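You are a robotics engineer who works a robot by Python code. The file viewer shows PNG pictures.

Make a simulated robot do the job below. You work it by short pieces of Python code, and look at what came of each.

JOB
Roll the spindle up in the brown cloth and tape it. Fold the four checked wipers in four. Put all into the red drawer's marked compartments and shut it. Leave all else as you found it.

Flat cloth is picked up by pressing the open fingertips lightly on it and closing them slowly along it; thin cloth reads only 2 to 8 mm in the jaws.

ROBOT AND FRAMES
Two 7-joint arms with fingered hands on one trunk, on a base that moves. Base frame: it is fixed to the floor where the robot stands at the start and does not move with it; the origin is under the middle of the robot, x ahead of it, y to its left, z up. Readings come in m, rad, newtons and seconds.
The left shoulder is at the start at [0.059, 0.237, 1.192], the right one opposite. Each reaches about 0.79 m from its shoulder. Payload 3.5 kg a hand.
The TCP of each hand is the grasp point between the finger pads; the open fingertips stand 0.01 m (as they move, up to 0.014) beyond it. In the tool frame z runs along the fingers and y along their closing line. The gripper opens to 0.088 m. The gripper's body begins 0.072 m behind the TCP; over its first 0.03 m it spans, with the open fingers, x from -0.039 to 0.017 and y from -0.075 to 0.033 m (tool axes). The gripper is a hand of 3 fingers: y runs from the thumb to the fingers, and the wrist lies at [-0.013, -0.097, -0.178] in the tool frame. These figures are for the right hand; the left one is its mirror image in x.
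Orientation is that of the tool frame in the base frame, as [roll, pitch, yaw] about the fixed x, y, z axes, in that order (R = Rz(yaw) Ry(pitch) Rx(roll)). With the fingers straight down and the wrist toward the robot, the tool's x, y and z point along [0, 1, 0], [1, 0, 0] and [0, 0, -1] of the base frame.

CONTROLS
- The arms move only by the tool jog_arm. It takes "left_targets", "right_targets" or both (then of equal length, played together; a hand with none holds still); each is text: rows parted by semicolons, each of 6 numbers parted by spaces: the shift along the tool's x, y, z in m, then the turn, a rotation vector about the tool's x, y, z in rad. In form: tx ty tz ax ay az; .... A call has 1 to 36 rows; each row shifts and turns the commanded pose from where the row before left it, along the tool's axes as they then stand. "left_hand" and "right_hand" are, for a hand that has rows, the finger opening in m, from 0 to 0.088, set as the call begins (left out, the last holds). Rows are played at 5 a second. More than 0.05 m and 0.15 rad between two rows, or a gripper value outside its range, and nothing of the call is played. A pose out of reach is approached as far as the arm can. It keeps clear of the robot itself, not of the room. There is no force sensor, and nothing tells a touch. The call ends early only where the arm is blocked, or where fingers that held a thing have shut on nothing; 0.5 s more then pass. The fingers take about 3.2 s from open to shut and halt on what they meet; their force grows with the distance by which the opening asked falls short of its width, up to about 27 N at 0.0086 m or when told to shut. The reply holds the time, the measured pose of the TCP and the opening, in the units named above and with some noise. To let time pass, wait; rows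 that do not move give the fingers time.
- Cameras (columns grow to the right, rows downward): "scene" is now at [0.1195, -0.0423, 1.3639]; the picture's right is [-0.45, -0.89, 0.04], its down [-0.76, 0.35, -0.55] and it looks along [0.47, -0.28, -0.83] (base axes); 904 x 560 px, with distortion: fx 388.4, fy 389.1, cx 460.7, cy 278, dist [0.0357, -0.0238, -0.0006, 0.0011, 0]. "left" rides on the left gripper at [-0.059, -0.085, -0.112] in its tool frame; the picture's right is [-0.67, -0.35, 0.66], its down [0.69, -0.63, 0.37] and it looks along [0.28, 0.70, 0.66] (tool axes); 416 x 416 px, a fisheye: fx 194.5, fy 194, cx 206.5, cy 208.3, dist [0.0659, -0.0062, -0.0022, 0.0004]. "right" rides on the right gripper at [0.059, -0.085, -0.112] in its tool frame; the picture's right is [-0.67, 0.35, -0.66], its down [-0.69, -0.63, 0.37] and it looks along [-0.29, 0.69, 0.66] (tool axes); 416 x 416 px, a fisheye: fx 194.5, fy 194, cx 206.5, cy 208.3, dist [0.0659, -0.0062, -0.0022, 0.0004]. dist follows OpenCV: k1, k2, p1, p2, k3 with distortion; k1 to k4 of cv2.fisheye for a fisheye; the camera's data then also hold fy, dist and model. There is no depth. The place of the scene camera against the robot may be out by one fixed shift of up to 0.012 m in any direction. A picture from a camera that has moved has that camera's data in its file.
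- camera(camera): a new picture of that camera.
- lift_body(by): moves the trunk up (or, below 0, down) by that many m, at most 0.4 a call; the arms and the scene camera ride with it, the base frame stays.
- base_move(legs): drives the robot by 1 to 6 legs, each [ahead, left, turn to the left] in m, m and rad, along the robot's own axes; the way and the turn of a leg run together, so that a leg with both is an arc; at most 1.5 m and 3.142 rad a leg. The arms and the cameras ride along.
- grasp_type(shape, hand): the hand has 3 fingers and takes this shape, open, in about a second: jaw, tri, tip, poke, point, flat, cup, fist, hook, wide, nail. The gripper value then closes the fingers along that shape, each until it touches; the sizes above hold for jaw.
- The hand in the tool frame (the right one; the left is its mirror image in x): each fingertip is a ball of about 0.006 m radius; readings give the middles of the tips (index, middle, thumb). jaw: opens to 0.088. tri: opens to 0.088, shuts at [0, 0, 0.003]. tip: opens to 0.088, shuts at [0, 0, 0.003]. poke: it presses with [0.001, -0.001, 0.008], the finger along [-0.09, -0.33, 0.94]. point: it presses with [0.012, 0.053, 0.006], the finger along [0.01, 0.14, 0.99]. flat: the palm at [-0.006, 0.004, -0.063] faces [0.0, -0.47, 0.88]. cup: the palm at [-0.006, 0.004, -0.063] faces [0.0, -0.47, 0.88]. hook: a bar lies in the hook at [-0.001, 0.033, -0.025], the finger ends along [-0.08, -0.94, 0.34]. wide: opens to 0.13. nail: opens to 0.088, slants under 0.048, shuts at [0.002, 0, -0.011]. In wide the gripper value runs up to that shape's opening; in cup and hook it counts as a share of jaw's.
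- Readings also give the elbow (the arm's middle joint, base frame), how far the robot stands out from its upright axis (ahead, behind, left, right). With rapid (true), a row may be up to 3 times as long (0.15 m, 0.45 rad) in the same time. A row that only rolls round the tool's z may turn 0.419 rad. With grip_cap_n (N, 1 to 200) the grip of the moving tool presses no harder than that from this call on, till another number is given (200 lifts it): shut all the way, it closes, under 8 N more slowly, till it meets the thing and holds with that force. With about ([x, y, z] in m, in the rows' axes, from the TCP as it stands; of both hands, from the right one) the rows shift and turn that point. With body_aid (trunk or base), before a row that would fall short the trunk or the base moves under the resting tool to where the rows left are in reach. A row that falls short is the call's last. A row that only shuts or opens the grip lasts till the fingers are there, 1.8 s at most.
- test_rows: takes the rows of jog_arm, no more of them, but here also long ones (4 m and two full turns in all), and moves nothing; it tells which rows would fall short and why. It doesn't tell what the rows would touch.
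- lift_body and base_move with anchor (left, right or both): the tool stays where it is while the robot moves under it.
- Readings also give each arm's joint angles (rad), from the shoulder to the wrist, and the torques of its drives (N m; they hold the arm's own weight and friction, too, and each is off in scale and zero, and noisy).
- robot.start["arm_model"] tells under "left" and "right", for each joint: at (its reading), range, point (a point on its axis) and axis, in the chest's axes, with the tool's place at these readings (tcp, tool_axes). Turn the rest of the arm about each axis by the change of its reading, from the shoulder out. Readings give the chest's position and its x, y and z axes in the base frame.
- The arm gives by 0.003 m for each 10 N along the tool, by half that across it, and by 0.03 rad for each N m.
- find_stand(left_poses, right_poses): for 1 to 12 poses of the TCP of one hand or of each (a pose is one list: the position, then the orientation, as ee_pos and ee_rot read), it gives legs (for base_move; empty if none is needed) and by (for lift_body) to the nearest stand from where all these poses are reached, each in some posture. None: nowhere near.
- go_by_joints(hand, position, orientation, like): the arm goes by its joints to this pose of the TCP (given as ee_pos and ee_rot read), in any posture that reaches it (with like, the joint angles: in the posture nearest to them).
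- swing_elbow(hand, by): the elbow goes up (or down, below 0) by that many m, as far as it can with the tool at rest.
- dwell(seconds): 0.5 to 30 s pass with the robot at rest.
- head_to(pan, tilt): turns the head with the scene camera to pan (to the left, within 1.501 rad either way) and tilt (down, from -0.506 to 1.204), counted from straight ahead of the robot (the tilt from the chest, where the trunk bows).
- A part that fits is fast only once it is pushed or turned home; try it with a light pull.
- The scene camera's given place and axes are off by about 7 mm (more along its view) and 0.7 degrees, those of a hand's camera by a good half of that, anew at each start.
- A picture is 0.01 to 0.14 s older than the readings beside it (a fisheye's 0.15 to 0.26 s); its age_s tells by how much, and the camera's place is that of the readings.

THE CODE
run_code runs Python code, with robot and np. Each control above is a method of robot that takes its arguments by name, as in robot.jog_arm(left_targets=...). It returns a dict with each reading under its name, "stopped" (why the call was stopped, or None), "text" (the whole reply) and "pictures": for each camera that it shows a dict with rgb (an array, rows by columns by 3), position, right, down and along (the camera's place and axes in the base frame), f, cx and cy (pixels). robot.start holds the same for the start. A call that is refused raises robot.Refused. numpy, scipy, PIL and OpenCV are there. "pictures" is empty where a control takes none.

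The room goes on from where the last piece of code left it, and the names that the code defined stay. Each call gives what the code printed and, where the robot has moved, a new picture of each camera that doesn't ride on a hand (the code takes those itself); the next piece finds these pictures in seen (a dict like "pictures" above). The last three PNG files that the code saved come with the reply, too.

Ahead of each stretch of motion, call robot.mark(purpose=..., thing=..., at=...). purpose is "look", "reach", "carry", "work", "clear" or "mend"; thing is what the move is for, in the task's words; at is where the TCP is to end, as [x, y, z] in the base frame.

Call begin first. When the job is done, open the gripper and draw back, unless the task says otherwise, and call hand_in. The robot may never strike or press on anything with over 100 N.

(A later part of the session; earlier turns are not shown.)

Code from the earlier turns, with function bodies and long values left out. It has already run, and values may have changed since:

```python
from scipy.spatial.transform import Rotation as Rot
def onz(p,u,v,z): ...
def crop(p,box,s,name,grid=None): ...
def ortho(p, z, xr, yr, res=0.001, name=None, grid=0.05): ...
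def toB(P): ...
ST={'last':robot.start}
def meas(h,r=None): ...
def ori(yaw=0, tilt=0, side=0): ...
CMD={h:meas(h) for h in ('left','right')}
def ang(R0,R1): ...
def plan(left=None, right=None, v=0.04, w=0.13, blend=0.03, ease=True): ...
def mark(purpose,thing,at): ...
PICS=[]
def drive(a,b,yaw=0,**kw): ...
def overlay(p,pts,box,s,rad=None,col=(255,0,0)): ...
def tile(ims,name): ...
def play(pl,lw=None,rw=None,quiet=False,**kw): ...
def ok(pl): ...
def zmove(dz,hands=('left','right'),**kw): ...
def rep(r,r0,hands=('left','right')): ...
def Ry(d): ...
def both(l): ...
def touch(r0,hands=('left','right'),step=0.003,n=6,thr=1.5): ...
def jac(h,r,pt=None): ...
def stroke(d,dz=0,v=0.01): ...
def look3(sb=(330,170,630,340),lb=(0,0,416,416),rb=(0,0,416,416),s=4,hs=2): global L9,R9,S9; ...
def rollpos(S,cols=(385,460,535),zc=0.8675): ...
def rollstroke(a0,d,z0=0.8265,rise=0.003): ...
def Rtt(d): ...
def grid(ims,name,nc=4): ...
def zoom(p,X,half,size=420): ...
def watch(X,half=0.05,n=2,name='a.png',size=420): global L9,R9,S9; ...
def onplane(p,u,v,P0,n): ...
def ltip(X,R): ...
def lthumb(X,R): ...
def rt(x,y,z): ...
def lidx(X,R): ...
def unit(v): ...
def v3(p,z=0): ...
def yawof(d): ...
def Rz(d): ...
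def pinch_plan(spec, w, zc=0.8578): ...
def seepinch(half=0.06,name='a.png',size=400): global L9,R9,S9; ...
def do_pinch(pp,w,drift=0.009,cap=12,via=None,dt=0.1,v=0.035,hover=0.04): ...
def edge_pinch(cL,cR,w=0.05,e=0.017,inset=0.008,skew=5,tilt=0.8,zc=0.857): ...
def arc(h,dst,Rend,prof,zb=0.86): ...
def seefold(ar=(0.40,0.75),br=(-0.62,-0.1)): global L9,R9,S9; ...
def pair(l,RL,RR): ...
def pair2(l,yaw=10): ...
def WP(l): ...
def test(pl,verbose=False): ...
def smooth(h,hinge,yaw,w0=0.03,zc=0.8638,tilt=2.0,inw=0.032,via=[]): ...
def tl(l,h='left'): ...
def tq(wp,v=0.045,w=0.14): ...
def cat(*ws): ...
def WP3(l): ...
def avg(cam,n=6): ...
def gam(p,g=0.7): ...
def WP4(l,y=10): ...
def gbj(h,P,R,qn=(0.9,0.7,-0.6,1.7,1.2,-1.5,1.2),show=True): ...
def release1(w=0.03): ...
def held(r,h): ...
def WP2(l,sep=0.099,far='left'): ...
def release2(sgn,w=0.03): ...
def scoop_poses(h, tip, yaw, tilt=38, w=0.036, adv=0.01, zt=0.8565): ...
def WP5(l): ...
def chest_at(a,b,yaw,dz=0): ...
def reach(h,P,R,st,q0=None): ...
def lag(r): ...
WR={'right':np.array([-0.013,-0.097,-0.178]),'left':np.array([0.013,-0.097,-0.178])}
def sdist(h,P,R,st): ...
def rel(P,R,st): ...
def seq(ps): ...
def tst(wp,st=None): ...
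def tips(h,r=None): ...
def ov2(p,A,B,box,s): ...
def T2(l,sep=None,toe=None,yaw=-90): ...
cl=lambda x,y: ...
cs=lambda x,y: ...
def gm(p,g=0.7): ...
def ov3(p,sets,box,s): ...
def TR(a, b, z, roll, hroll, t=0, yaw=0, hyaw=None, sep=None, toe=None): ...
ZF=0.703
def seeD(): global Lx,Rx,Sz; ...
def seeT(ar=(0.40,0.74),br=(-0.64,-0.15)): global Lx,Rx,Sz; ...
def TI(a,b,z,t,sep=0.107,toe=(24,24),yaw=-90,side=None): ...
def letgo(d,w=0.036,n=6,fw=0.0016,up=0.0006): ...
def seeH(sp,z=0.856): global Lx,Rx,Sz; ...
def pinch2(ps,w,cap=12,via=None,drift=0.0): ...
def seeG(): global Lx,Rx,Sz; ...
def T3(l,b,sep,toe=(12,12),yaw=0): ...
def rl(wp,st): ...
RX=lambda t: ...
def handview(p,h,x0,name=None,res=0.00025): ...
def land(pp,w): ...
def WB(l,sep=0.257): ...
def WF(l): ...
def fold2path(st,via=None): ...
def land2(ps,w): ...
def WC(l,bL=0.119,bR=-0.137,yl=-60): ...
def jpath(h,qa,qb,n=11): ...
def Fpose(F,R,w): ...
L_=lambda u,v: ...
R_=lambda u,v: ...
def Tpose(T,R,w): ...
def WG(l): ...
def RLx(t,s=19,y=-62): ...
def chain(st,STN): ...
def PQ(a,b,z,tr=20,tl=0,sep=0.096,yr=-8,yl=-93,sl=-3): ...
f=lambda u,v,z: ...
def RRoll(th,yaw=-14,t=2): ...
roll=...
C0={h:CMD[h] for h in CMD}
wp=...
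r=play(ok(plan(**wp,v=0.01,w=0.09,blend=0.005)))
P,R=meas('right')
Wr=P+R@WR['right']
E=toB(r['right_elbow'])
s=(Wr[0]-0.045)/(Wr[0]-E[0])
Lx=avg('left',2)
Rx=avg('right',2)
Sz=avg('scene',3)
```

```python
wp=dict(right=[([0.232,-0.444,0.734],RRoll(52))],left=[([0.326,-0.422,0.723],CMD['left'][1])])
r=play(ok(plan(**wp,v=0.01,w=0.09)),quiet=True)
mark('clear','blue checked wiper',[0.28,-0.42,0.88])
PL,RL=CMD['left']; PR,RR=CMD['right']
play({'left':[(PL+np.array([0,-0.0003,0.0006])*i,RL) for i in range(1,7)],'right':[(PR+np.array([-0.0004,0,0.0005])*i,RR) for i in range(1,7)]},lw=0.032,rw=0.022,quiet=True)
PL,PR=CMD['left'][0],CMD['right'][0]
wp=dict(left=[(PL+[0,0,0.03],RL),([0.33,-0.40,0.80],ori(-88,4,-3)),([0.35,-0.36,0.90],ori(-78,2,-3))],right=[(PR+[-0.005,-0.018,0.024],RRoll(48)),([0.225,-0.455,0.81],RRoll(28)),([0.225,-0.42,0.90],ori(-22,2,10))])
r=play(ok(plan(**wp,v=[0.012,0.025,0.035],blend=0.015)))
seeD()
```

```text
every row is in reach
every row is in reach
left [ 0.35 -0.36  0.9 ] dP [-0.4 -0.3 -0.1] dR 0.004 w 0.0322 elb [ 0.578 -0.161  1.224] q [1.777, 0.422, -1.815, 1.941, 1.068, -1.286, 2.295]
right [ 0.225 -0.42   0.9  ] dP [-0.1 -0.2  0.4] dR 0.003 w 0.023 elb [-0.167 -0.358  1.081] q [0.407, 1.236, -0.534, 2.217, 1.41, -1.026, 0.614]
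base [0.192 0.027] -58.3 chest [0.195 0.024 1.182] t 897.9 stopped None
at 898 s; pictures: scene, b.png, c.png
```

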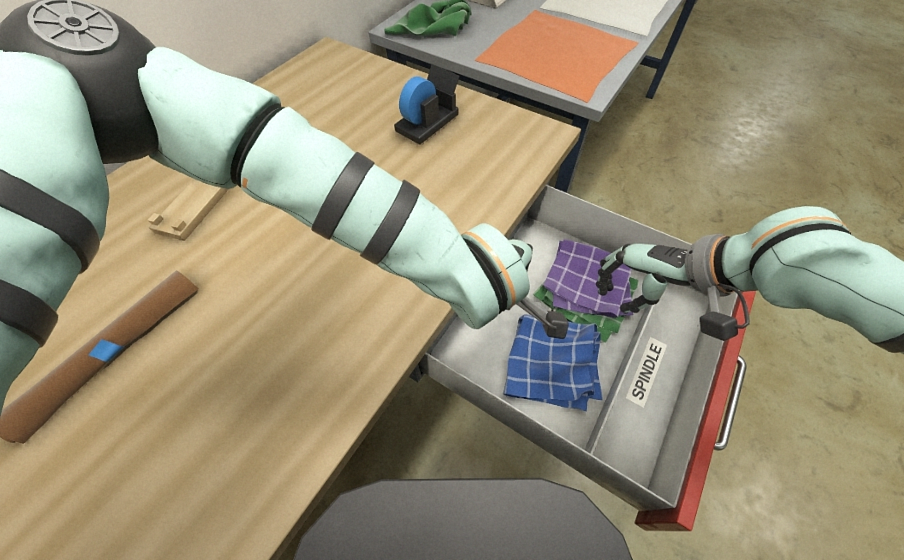

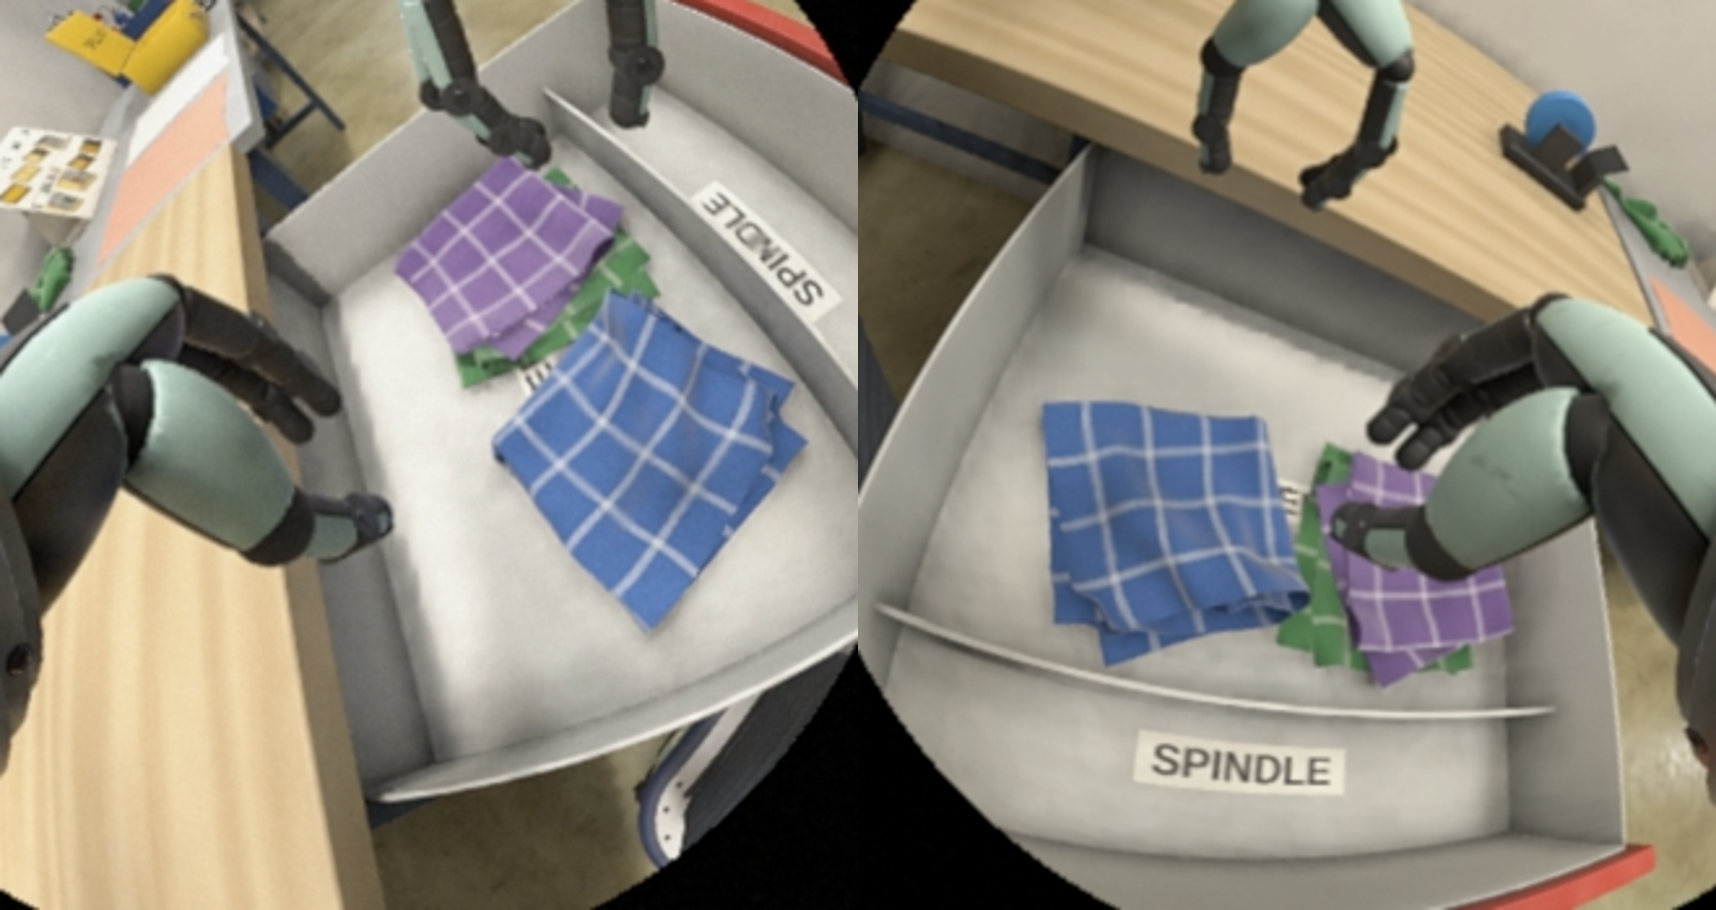

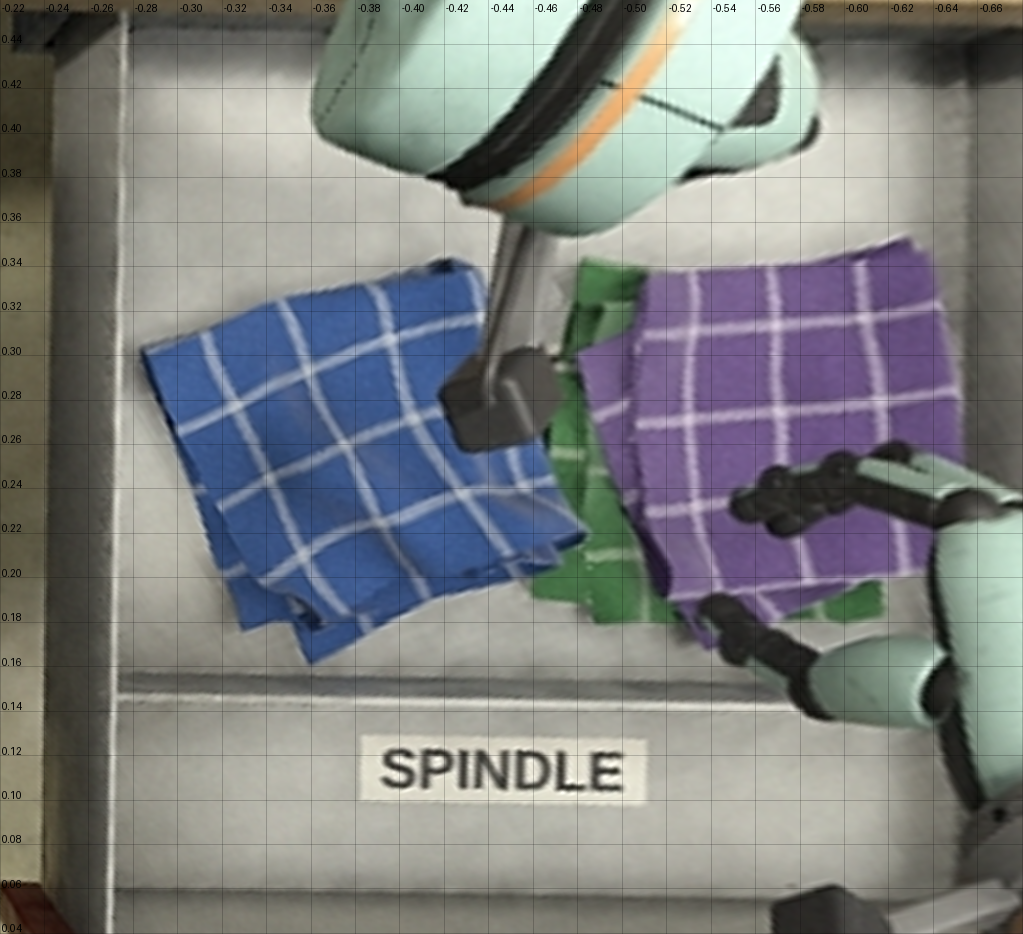

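```python
r=ST['last']; print([k for k in r.keys()]); 
for k in r:
    if 'stand' in k or 'out' in k: print(k,r[k])
# a stored scene picture from the square stand
cand=[(i,p) for i,p in enumerate(PICS) if p['rgb'].shape[1]==904 and abs(p['along'][1])<0.05 and abs(p['position'][1])<0.03]
i,p=cand[-1]; print(i,p['position'])
for uv in ((255,432),(180,432),(245,350),(172,350),(30,375),(78,348)): print(uv,onz(p,*uv,0.03).round(3))
crop(p,(0,320,300,460),5,'a.png',20)
def redpath(st,toe=(12,22)):
    w=seq([TI(0.545,0.22,0.95,0,sep=0.11,toe=toe,yaw=-88),TI(0.553,0.21,0.90,-2,sep=0.085,toe=toe,yaw=-94),TI(0.553,0.21,0.86,-3,sep=0.085,toe=toe,yaw=-94),TI(0.553,0.21,1.01,0,sep=0.092,toe=toe,yaw=-92)])
    return rl(w,st),w
for st in [(0.11,0.37,-48),(0.14,0.42,-55),(0.17,0.45,-62),(0.12,0.42,-50),(0.16,0.50,-60)]:
    w,w0=redpath(st)
    print(st,w['left'][0][0].round(3),w['right'][0][0].round(3),tq(w),[round(float(sdist(h,*w0[h][2],st)),3) for h in w],reach('right',*w0['right'][2],st,np.array([1.5,0.3,-1.6,1.6,1.4,-1.9,2.6]))[0].round(2))
```

```text
['stopped', 'text', 'time_s', 'left_ee_pos', 'left_ee_rot', 'left_width', 'left_shape', 'left_fingertips', 'left_joint angles', 'left_joint torques', 'left_elbow', 'right_ee_pos', 'right_ee_rot', 'right_width', 'right_shape', 'right_fingertips', 'right_joint angles', 'right_joint torques', 'right_elbow', "left joints allow a turn about the tool's z of", "right joints allow a turn about the tool's z of", 'trunk travel left (down, up)', 'robot x, y, heading', 'stands out', 'chest position', 'chest axes', 'head pan, tilt', 'pictures']
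left joints allow a turn about the tool's z of [2.618, -0.873]
right joints allow a turn about the tool's z of [1.396, -4.712]
stands out [0.47, 0.26, 0.3, 0.59]
916 [0.184 0.001 1.361]
(255, 432) [0.445 0.663 0.03 ]
(180, 432) [0.445 0.903 0.03 ]
(245, 350) [0.724 0.78  0.03 ]
(172, 350) [0.724 1.04  0.03 ]
(30, 375) [0.628 1.506 0.03 ]
(78, 348) [0.73  1.384 0.03 ]
(0.11, 0.37, -48) [ 0.648 -0.206  0.95 ] [ 0.539 -0.191  0.95 ] (15, "right hand would fall short: row 14, 15 (row 14: the arm would meet the robot's body; short by 0.02 m and 0.0 ") [0.421, 0.513] [ 1.52 -0.13 -1.54  1.33  1.4  -1.93  2.97]
(0.14, 0.42, -55) [ 0.64  -0.197  0.95 ] [ 0.53  -0.195  0.95 ] (15, 'OK') [0.401, 0.496] [ 1.49 -0.06 -1.55  1.43  1.33 -1.88  2.87]
(0.17, 0.45, -62) [ 0.636 -0.173  0.95 ] [ 0.527 -0.184  0.95 ] (15, 'OK') [0.374, 0.486] [ 1.48 -0.05 -1.55  1.49  1.27 -1.83  2.77]
(0.12, 0.42, -50) [ 0.639 -0.238  0.95 ] [ 0.53  -0.226  0.95 ] (14, 'OK') [0.433, 0.502] [ 1.49 -0.02 -1.54  1.4   1.34 -1.88  2.88]
(0.16, 0.5, -60) [ 0.641 -0.238  0.95 ] [ 0.531 -0.245  0.95 ] (14, 'OK') [0.42, 0.495] [ 1.48  0.06 -1.54  1.45  1.23 -1.72  2.65]
at 898 s; pictures: scene, a.png
```

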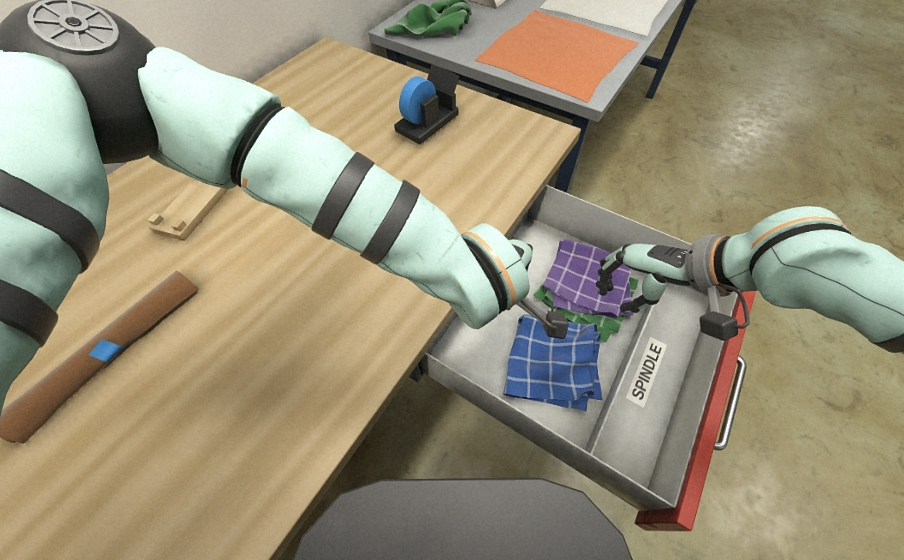

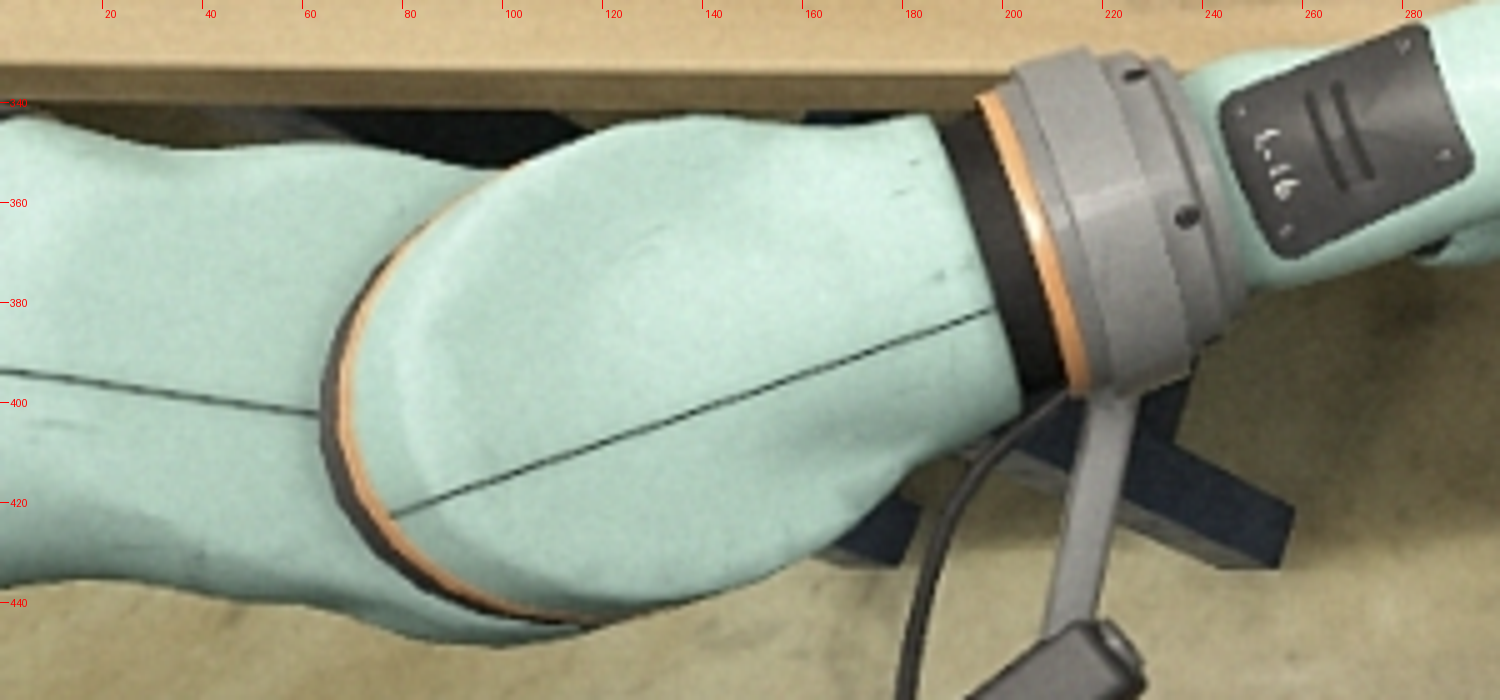

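```python
st=(0.135,0.43,-55); TOE=(12,22); SIDE=10
w,w0=redpath(st); print(tq(w))
mark('reach','red checked wiper',[0.553,0.21,0.86])
first={h:[((np.array(CMD[h][0])*0.6+np.array(w[h][0][0])*0.4)+[0,0,0.025],Rot.from_rotvec(0.4*Rot.from_matrix(w[h][0][1]@CMD[h][1].T).as_rotvec()).as_matrix()@CMD[h][1]),w[h][0]] for h in w}
r=play(ok(plan(**first,v=0.045,w=0.14,blend=0.05)),lw=0.042,rw=0.042)
assert min(toB(r[h+'_elbow'])[2] for h in ('left','right'))>0.97
drive(*st)
seeT((0.42,0.68),(0.12,0.42))
```

```text
(15, 'OK')
every row is in reach
left [ 0.646 -0.208  0.949] dP [ 0.8 -0.4 -0.7] dR 0.008 w 0.0412 elb [0.719 0.126 1.27 ] q [1.684, 1.539, -1.95, 2.005, 2.229, -0.483, -0.243]
right [ 0.535 -0.204  0.951] dP [-0.1  0.8  0.5] dR 0.003 w 0.0414 elb [ 0.243 -0.309  1.056] q [1.253, -0.047, -1.133, 1.679, 1.361, -2.487, 2.806]
base [0.193 0.027] -58.3 chest [0.199 0.027 1.183] t 901.3 stopped None
left [0.598 0.222 0.95 ] dP [0. 0. 0.] dR 0.000 w 0.0412 elb [0.651 0.559 1.27 ] q [1.684, 1.539, -1.951, 2.005, 2.227, -0.483, -0.241]
right [0.488 0.219 0.95 ] dP [0. 0. 0.] dR 0.000 w 0.0414 elb [0.203 0.097 1.056] q [1.253, -0.049, -1.134, 1.676, 1.358, -2.484, 2.801]
base [0.137 0.429] -54.9 chest [0.138 0.43  1.183] t 904.3 stopped None
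at 904 s; pictures: scene, b.png, c.png
```

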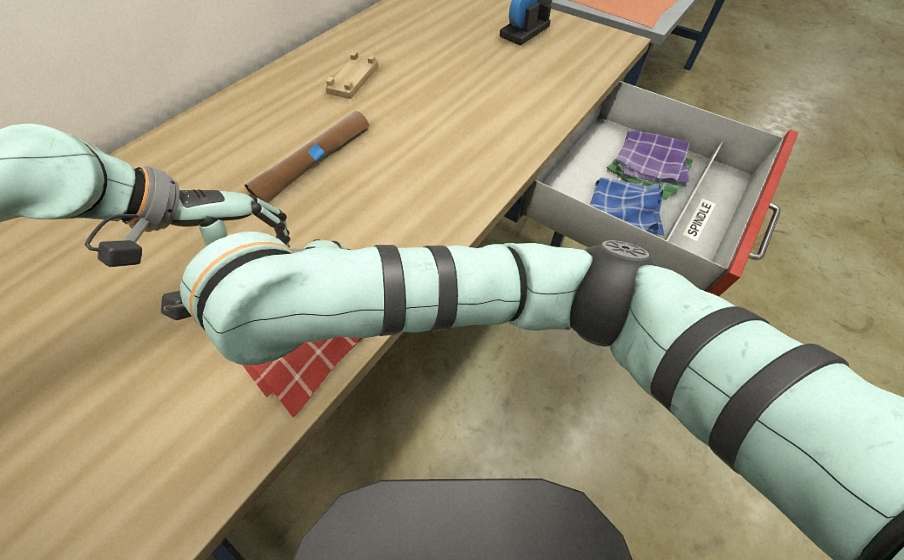

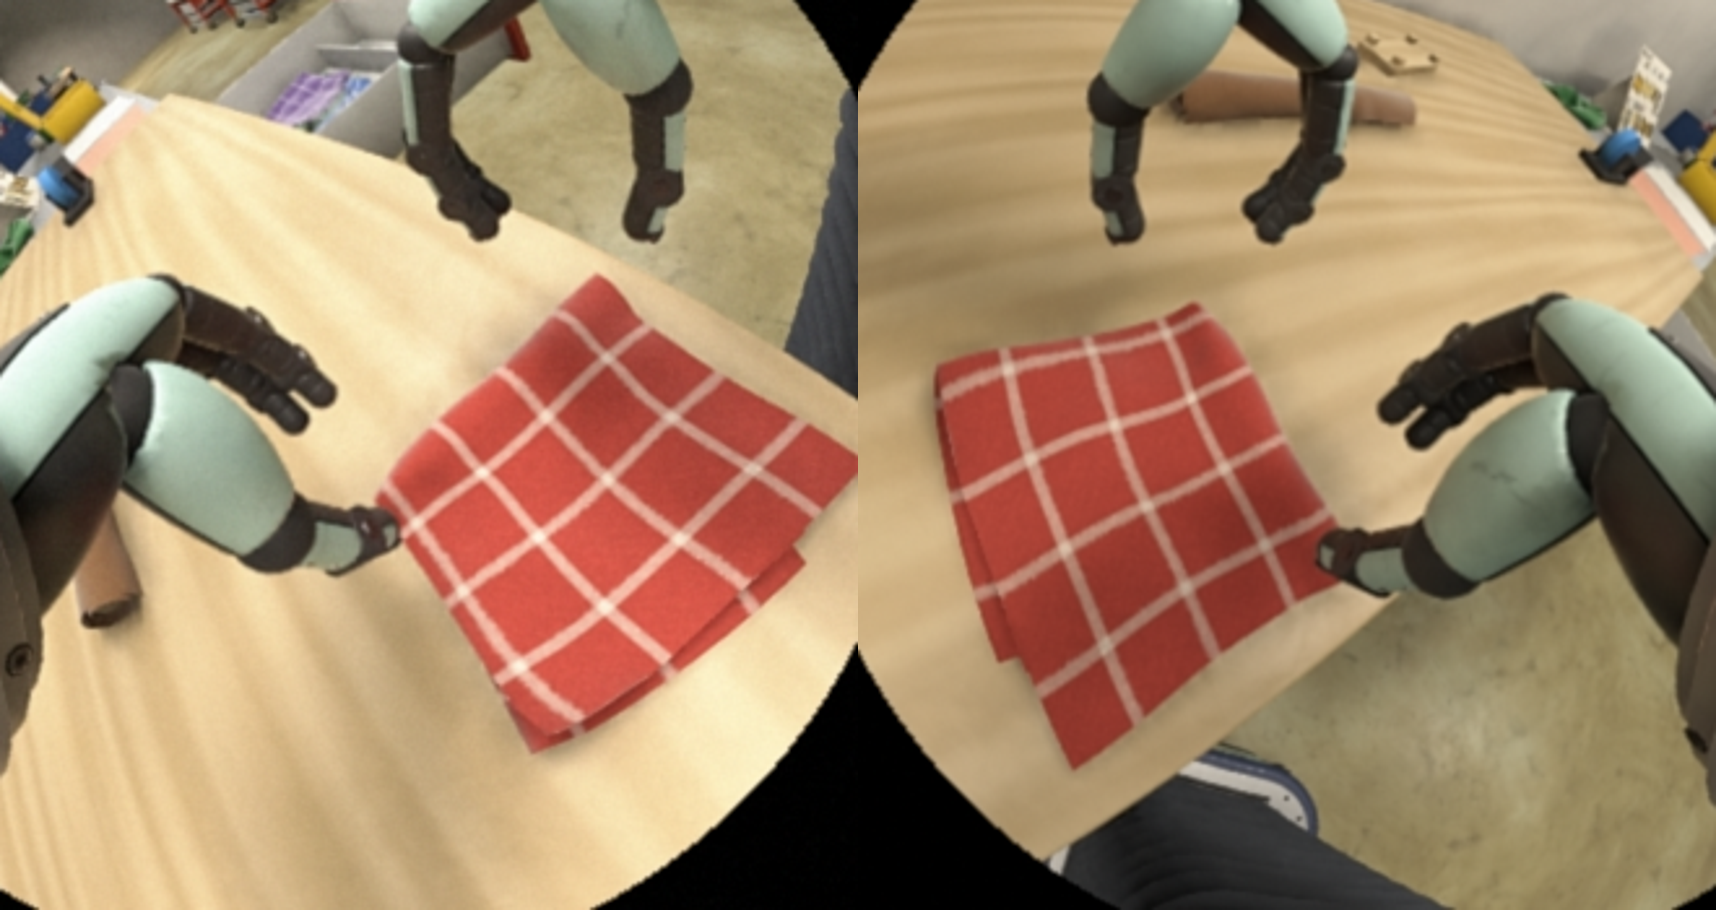

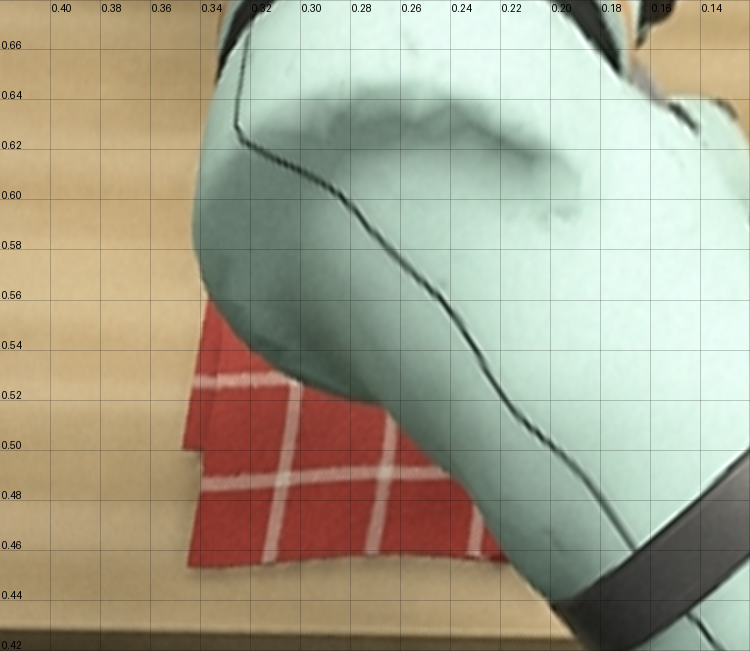

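```python
SIDE=12
def RP(z,t=-3,sep=0.080,a=0.5505,b=0.2055,yaw=-95): return TI(a,b,z,t,sep=sep,toe=TOE,yaw=yaw)
STN=(0.195,0.125,-74)
def RD(b,z,t=0,a=0.283): return TI(a,b,z,t,sep=0.086,toe=(15,19),yaw=-90)
layR=seq([RD(-0.20,1.0),RD(-0.19,0.90),RD(-0.215,0.875),RD(-0.26,0.86),RD(-0.33,0.835),RD(-0.375,0.80,2),RD(-0.395,0.765,4),RD(-0.405,0.738,5)])
up=seq([RP(0.895,-2),RP(0.8604),RP(0.90,-1,0.085),RP(1.005,0,0.086,0.545,0.19,-90)])
print(tq(up))
for S in [(0.195,0.125,-74),(0.195,0.15,-74),(0.195,0.16,-78),(0.19,0.15,-70)]: print(S,tq(cat(up,rl(layR,S))))
r=play(ok(plan(**seq([RP(0.895,-2)]),v=0.025)))
Lx=avg('left',3); Rx=avg('right',3)
tp=land2(RP(0.8604),0.042); print(np.round(tp,3))
tile([ov2(gm(Lx,.85),[],tp,(150,110,390,370),3.5),ov2(gm(Rx,.85),[],tp,(26,110,266,370),3.5)],'b.png')
```

```text
(6, 'OK')
(0.195, 0.125, -74) (19, 'right hand would fall short: row 10 (row 10: joint 4 at its end (1 is at the shoulder); short by 0.007 m and 0')
(0.195, 0.15, -74) (19, 'OK')
(0.195, 0.16, -78) (19, 'OK')
(0.19, 0.15, -70) (20, 'right hand would fall short: row 11 (row 11: joint 4, 6 at its end (1 is at the shoulder); short by 0.008 m an')
every row is in reach
left [0.59  0.201 0.895] dP [-0.2 -0.8 -0.1] dR 0.004 w 0.0412 elb [0.662 0.513 1.232] q [1.504, 1.361, -1.852, 1.831, 2.382, -0.536, -0.461]
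right [0.511 0.208 0.895] dP [ 0.3 -0.7 -0.4] dR 0.004 w 0.0414 elb [0.214 0.095 1.078] q [1.356, -0.044, -1.328, 1.484, 1.255, -2.108, 2.822]
base [0.137 0.429] -54.9 chest [0.138 0.429 1.182] t 905.6 stopped None
[[0.577 0.178 0.858]
 [0.59  0.174 0.855]
 [0.598 0.228 0.86 ]
 [0.524 0.185 0.858]
 [0.511 0.181 0.855]
 [0.503 0.235 0.86 ]]
at 906 s; pictures: scene, b.png
```

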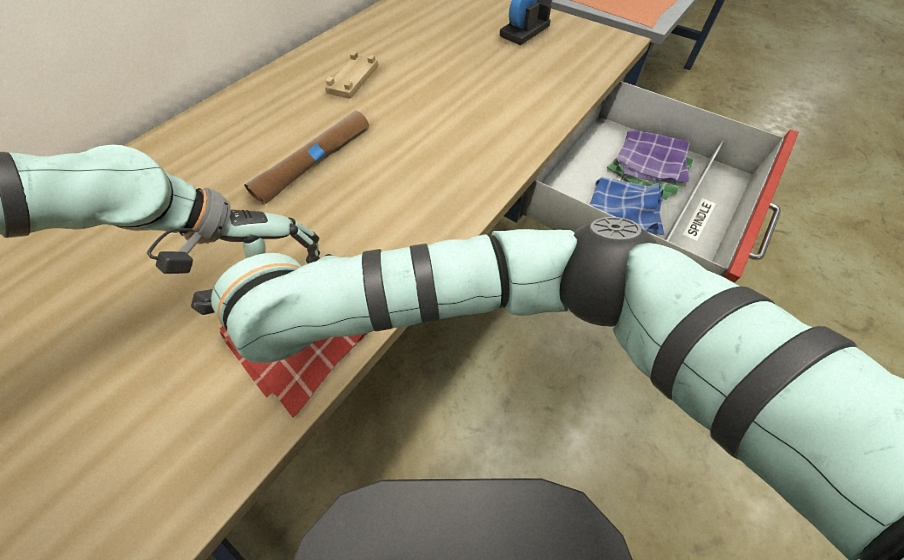

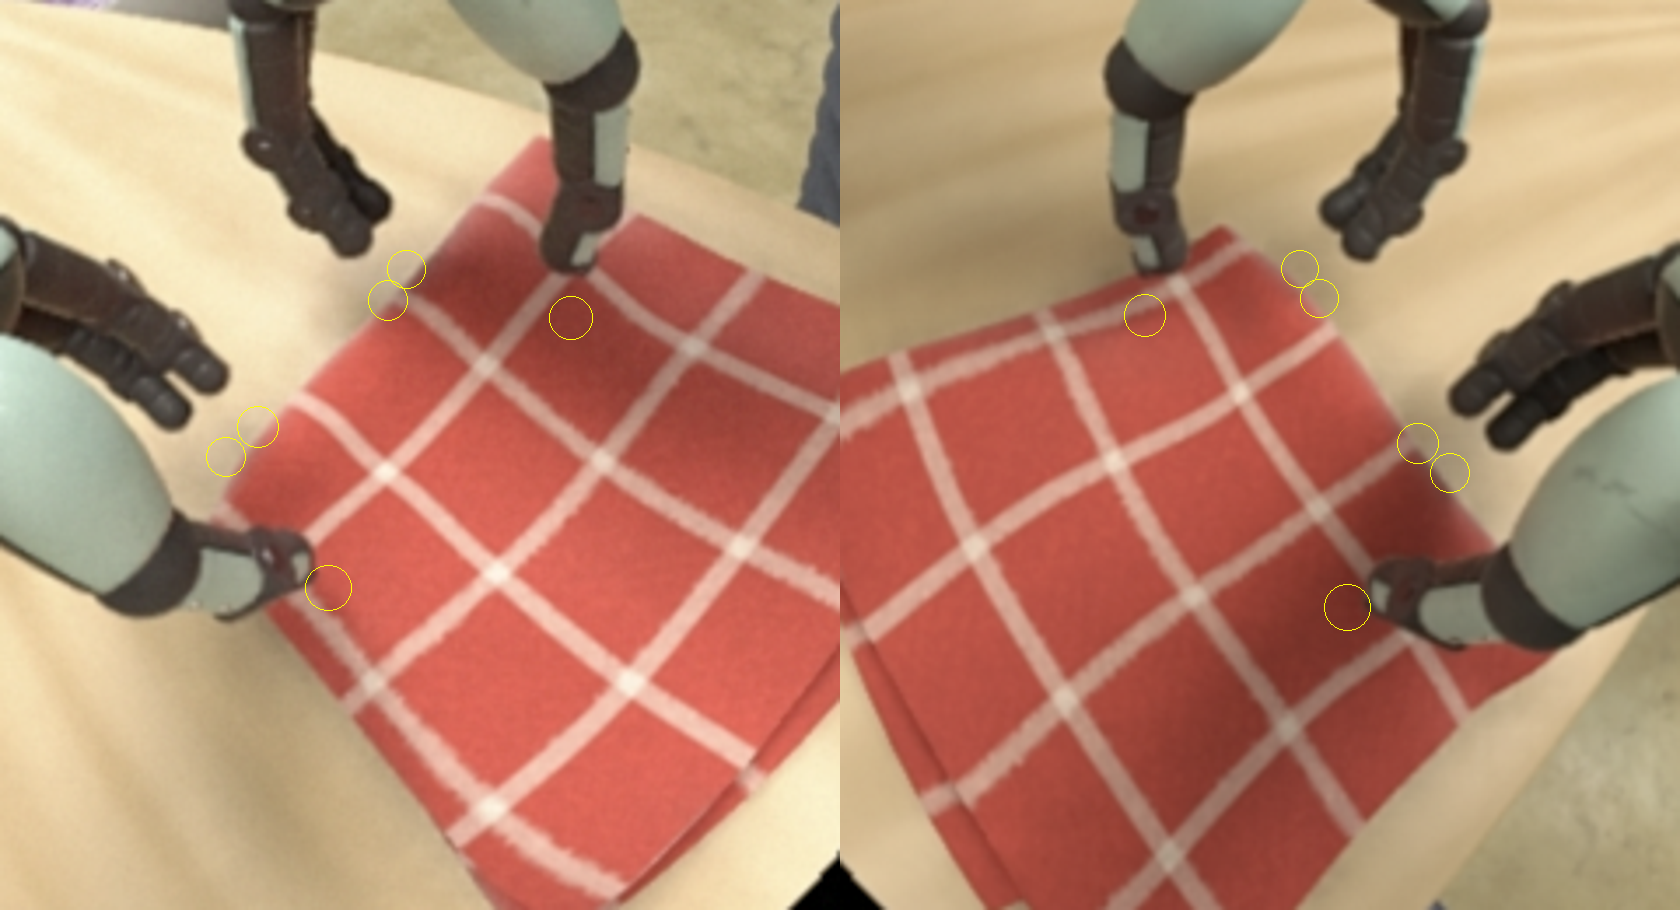

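```python
ps=RP(0.8606,-3.5,b=0.2048)
mark('reach','red checked wiper',[0.55,0.205,0.861])
r=pinch2(ps,0.042)
mark('carry','red checked wiper',[0.55,0.205,0.915])
r=play(ok(plan(**seq([RP(0.89,-1,0.083,b=0.208),RP(0.92,0,0.085,b=0.213)]),v=0.014))); print([round(held(r,h),4) for h in ('left','right')])
Lx=avg('left',2); Rx=avg('right',2); Sz=avg('scene',2)
tile([overlay(gm(Lx,.85),[],(130,100,416,400),3),overlay(gm(Rx,.85),[],(0,100,286,400),3)],'b.png')
crop(Sz,(200,300,400,440),6,'a.png',20)
```

```text
every row is in reach
left cmd 0.8606 meas 0.8628 F [ 0.1 -0.9  5.1] dt [-2.81 -0.07 -1.91  0.04 -0.26 -0.38 -0.08] [0.003 0.003 0.002]
right cmd 0.8606 meas 0.8629 F [ 0.3 -1.1  7.7] dt [-2.34  0.17 -1.84 -0.41  1.04  0.58 -0.02] [0.003 0.003 0.002]
left cmd 0.8606 meas 0.8624 F [0.1 0.9 4.8] dt [-1.83 -0.95 -1.09 -0.29 -0.2  -0.11 -0.04] [0.003 0.005 0.003]
right cmd 0.8606 meas 0.8629 F [ 2.8 -0.4  5.9] dt [-2.65  0.53 -2.14  0.01  1.01  0.24 -0.12] [0.003 0.004 0.003]
left [[-0.0069, 0.0018, 0.003], [0.0082, 0.0023, 0.0049], [-0.0004, -0.0107, 0.0029]]
right [[0.0035, 0.0023, 0.0029], [-0.0102, 0.0031, 0.0039], [-0.0003, -0.0104, 0.0034]]
every row is in reach
left [0.593 0.209 0.919] dP [-0.1 -0.4 -0.7] dR 0.007 w 0.0 elb [0.66  0.534 1.242] q [1.504, 1.435, -1.803, 1.881, 2.389, -0.571, -0.463]
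right [0.508 0.216 0.92 ] dP [ 0.3 -0.8 -0.4] dR 0.004 w 0.0 elb [0.231 0.092 1.131] q [1.55, -0.026, -1.426, 1.517, 1.429, -2.073, 2.939]
base [0.137 0.429] -54.9 chest [0.138 0.429 1.183] t 914.0 stopped None
[np.float64(0.012), np.float64(0.0112)]
at 914 s; pictures: scene, b.png, a.png
```

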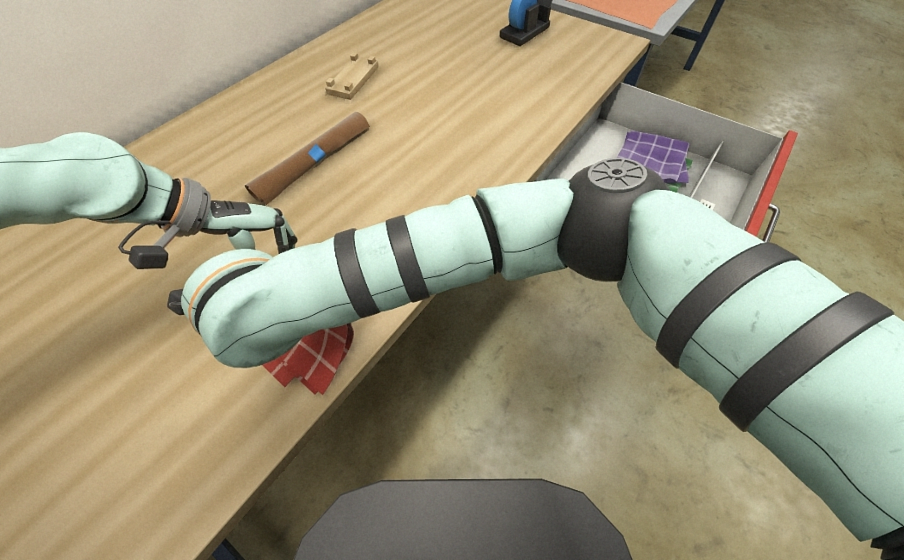

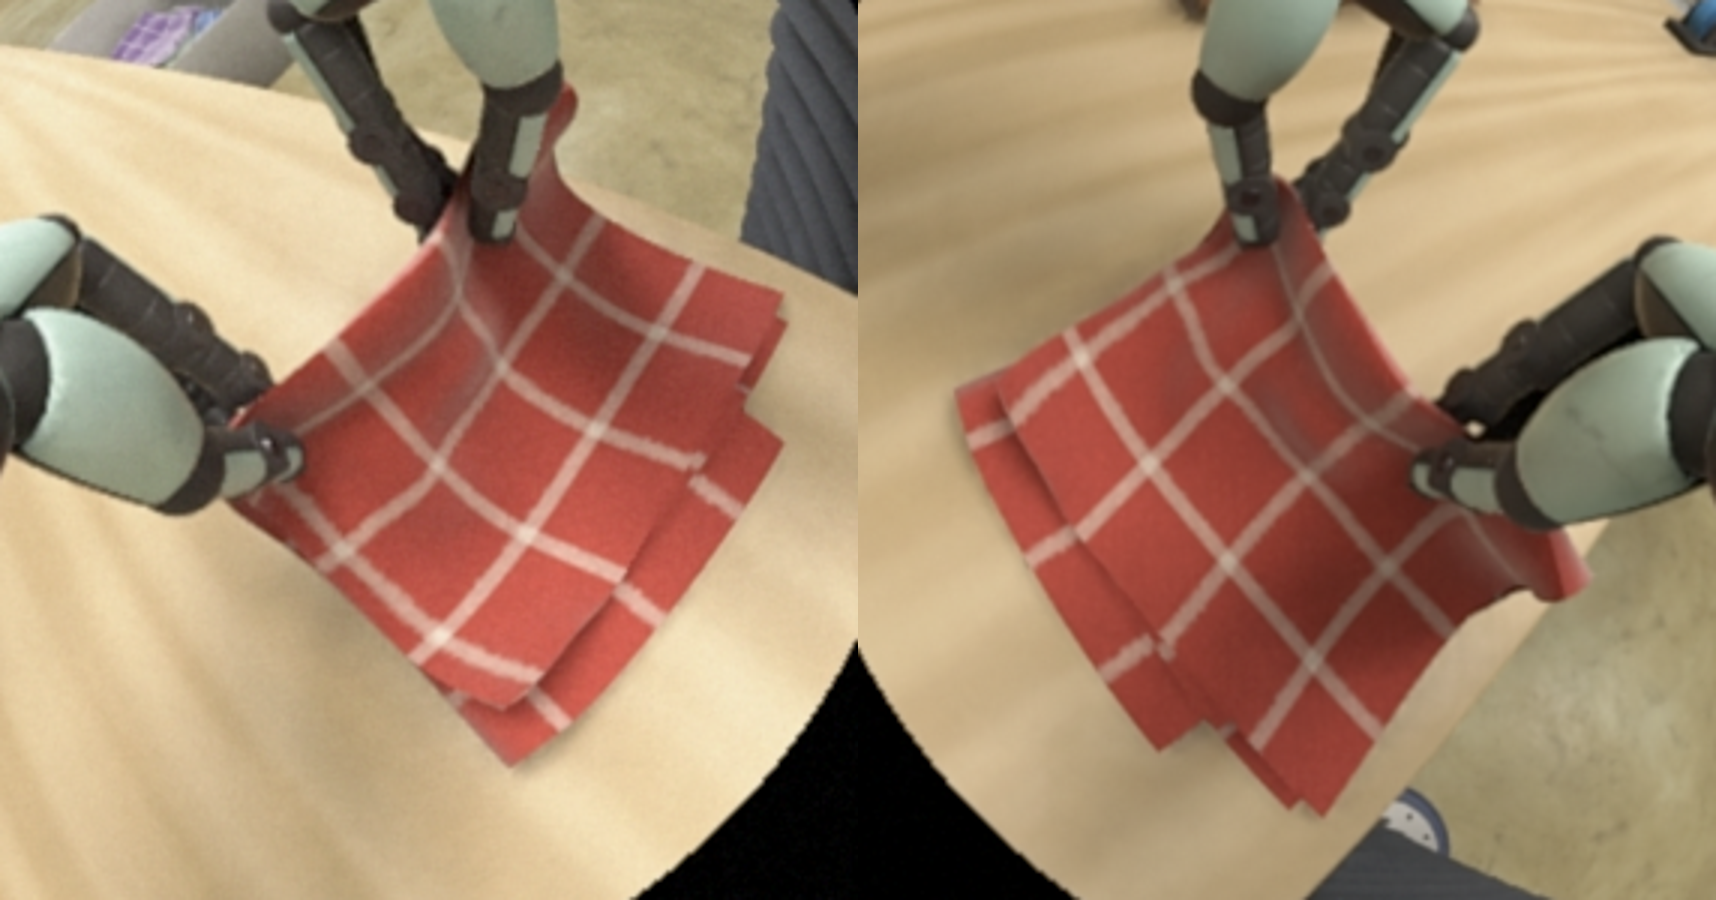

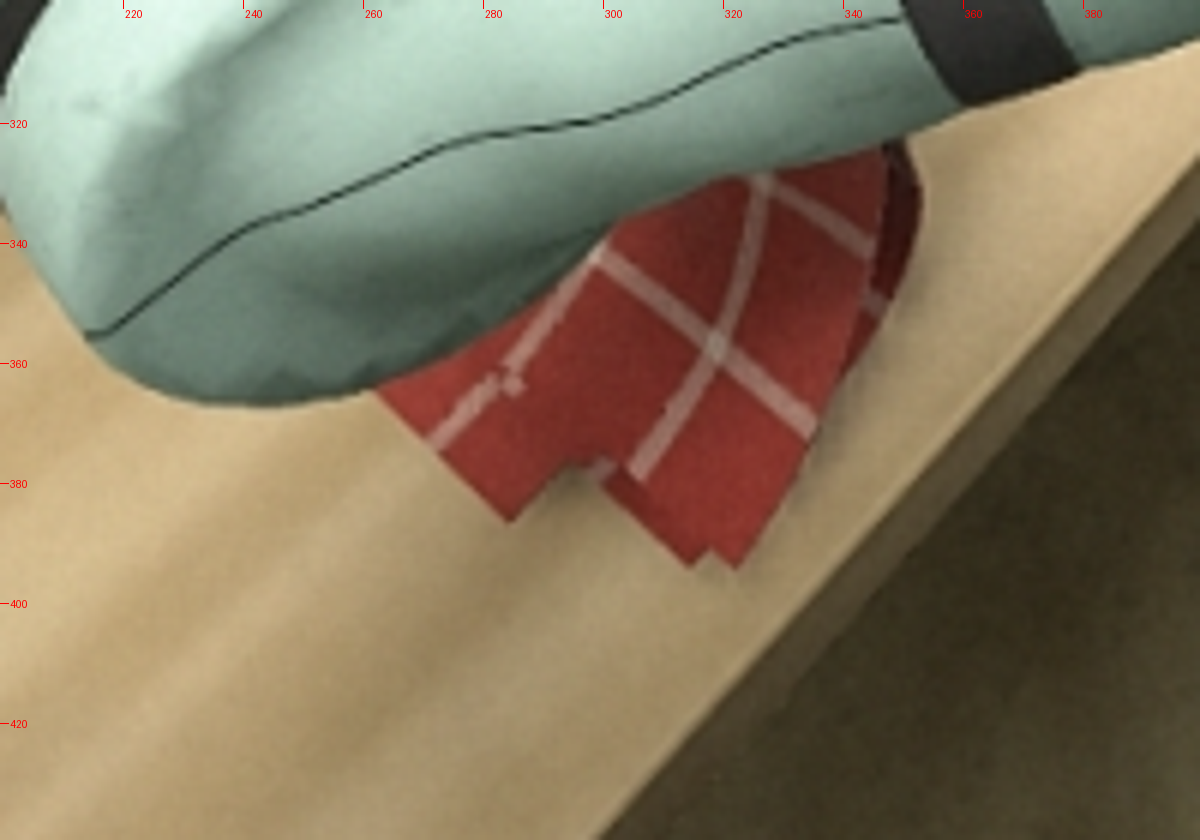

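```python
print('inner',onz(Sz,284.5,386,0.853).round(3),'outer bottom',onz(Sz,314.5,394,0.852).round(3),'top',onz(Sz,322,394,0.856).round(3))
r=play(ok(plan(**seq([RP(0.962,0,0.086,b=0.213,yaw=-93)]),v=0.02))); print([round(held(r,h),4) for h in ('left','right')])
Lx=avg('left',2); Rx=avg('right',2); Sz=avg('scene',2)
tile([overlay(gm(Lx,.85),[],(130,100,416,400),3),overlay(gm(Rx,.85),[],(0,100,286,400),3)],'b.png')
crop(Sz,(220,280,420,420),6,'a.png',20)
```

```text
inner [0.494 0.323 0.853] outer bottom [0.455 0.308 0.852] top [0.445 0.303 0.856]
every row is in reach
left [0.593 0.21  0.961] dP [-0.2 -0.3 -0.7] dR 0.005 w 0.0 elb [0.655 0.55  1.261] q [1.599, 1.506, -1.798, 1.937, 2.379, -0.641, -0.328]
right [0.508 0.215 0.962] dP [ 0.6 -0.7  0.3] dR 0.005 w 0.0 elb [0.23  0.083 1.157] q [1.623, 0.017, -1.356, 1.576, 1.529, -2.129, 2.93]
base [0.137 0.429] -54.9 chest [0.138 0.429 1.183] t 915.4 stopped None
[np.float64(0.012), np.float64(0.0114)]
at 916 s; pictures: scene, b.png, a.png
```

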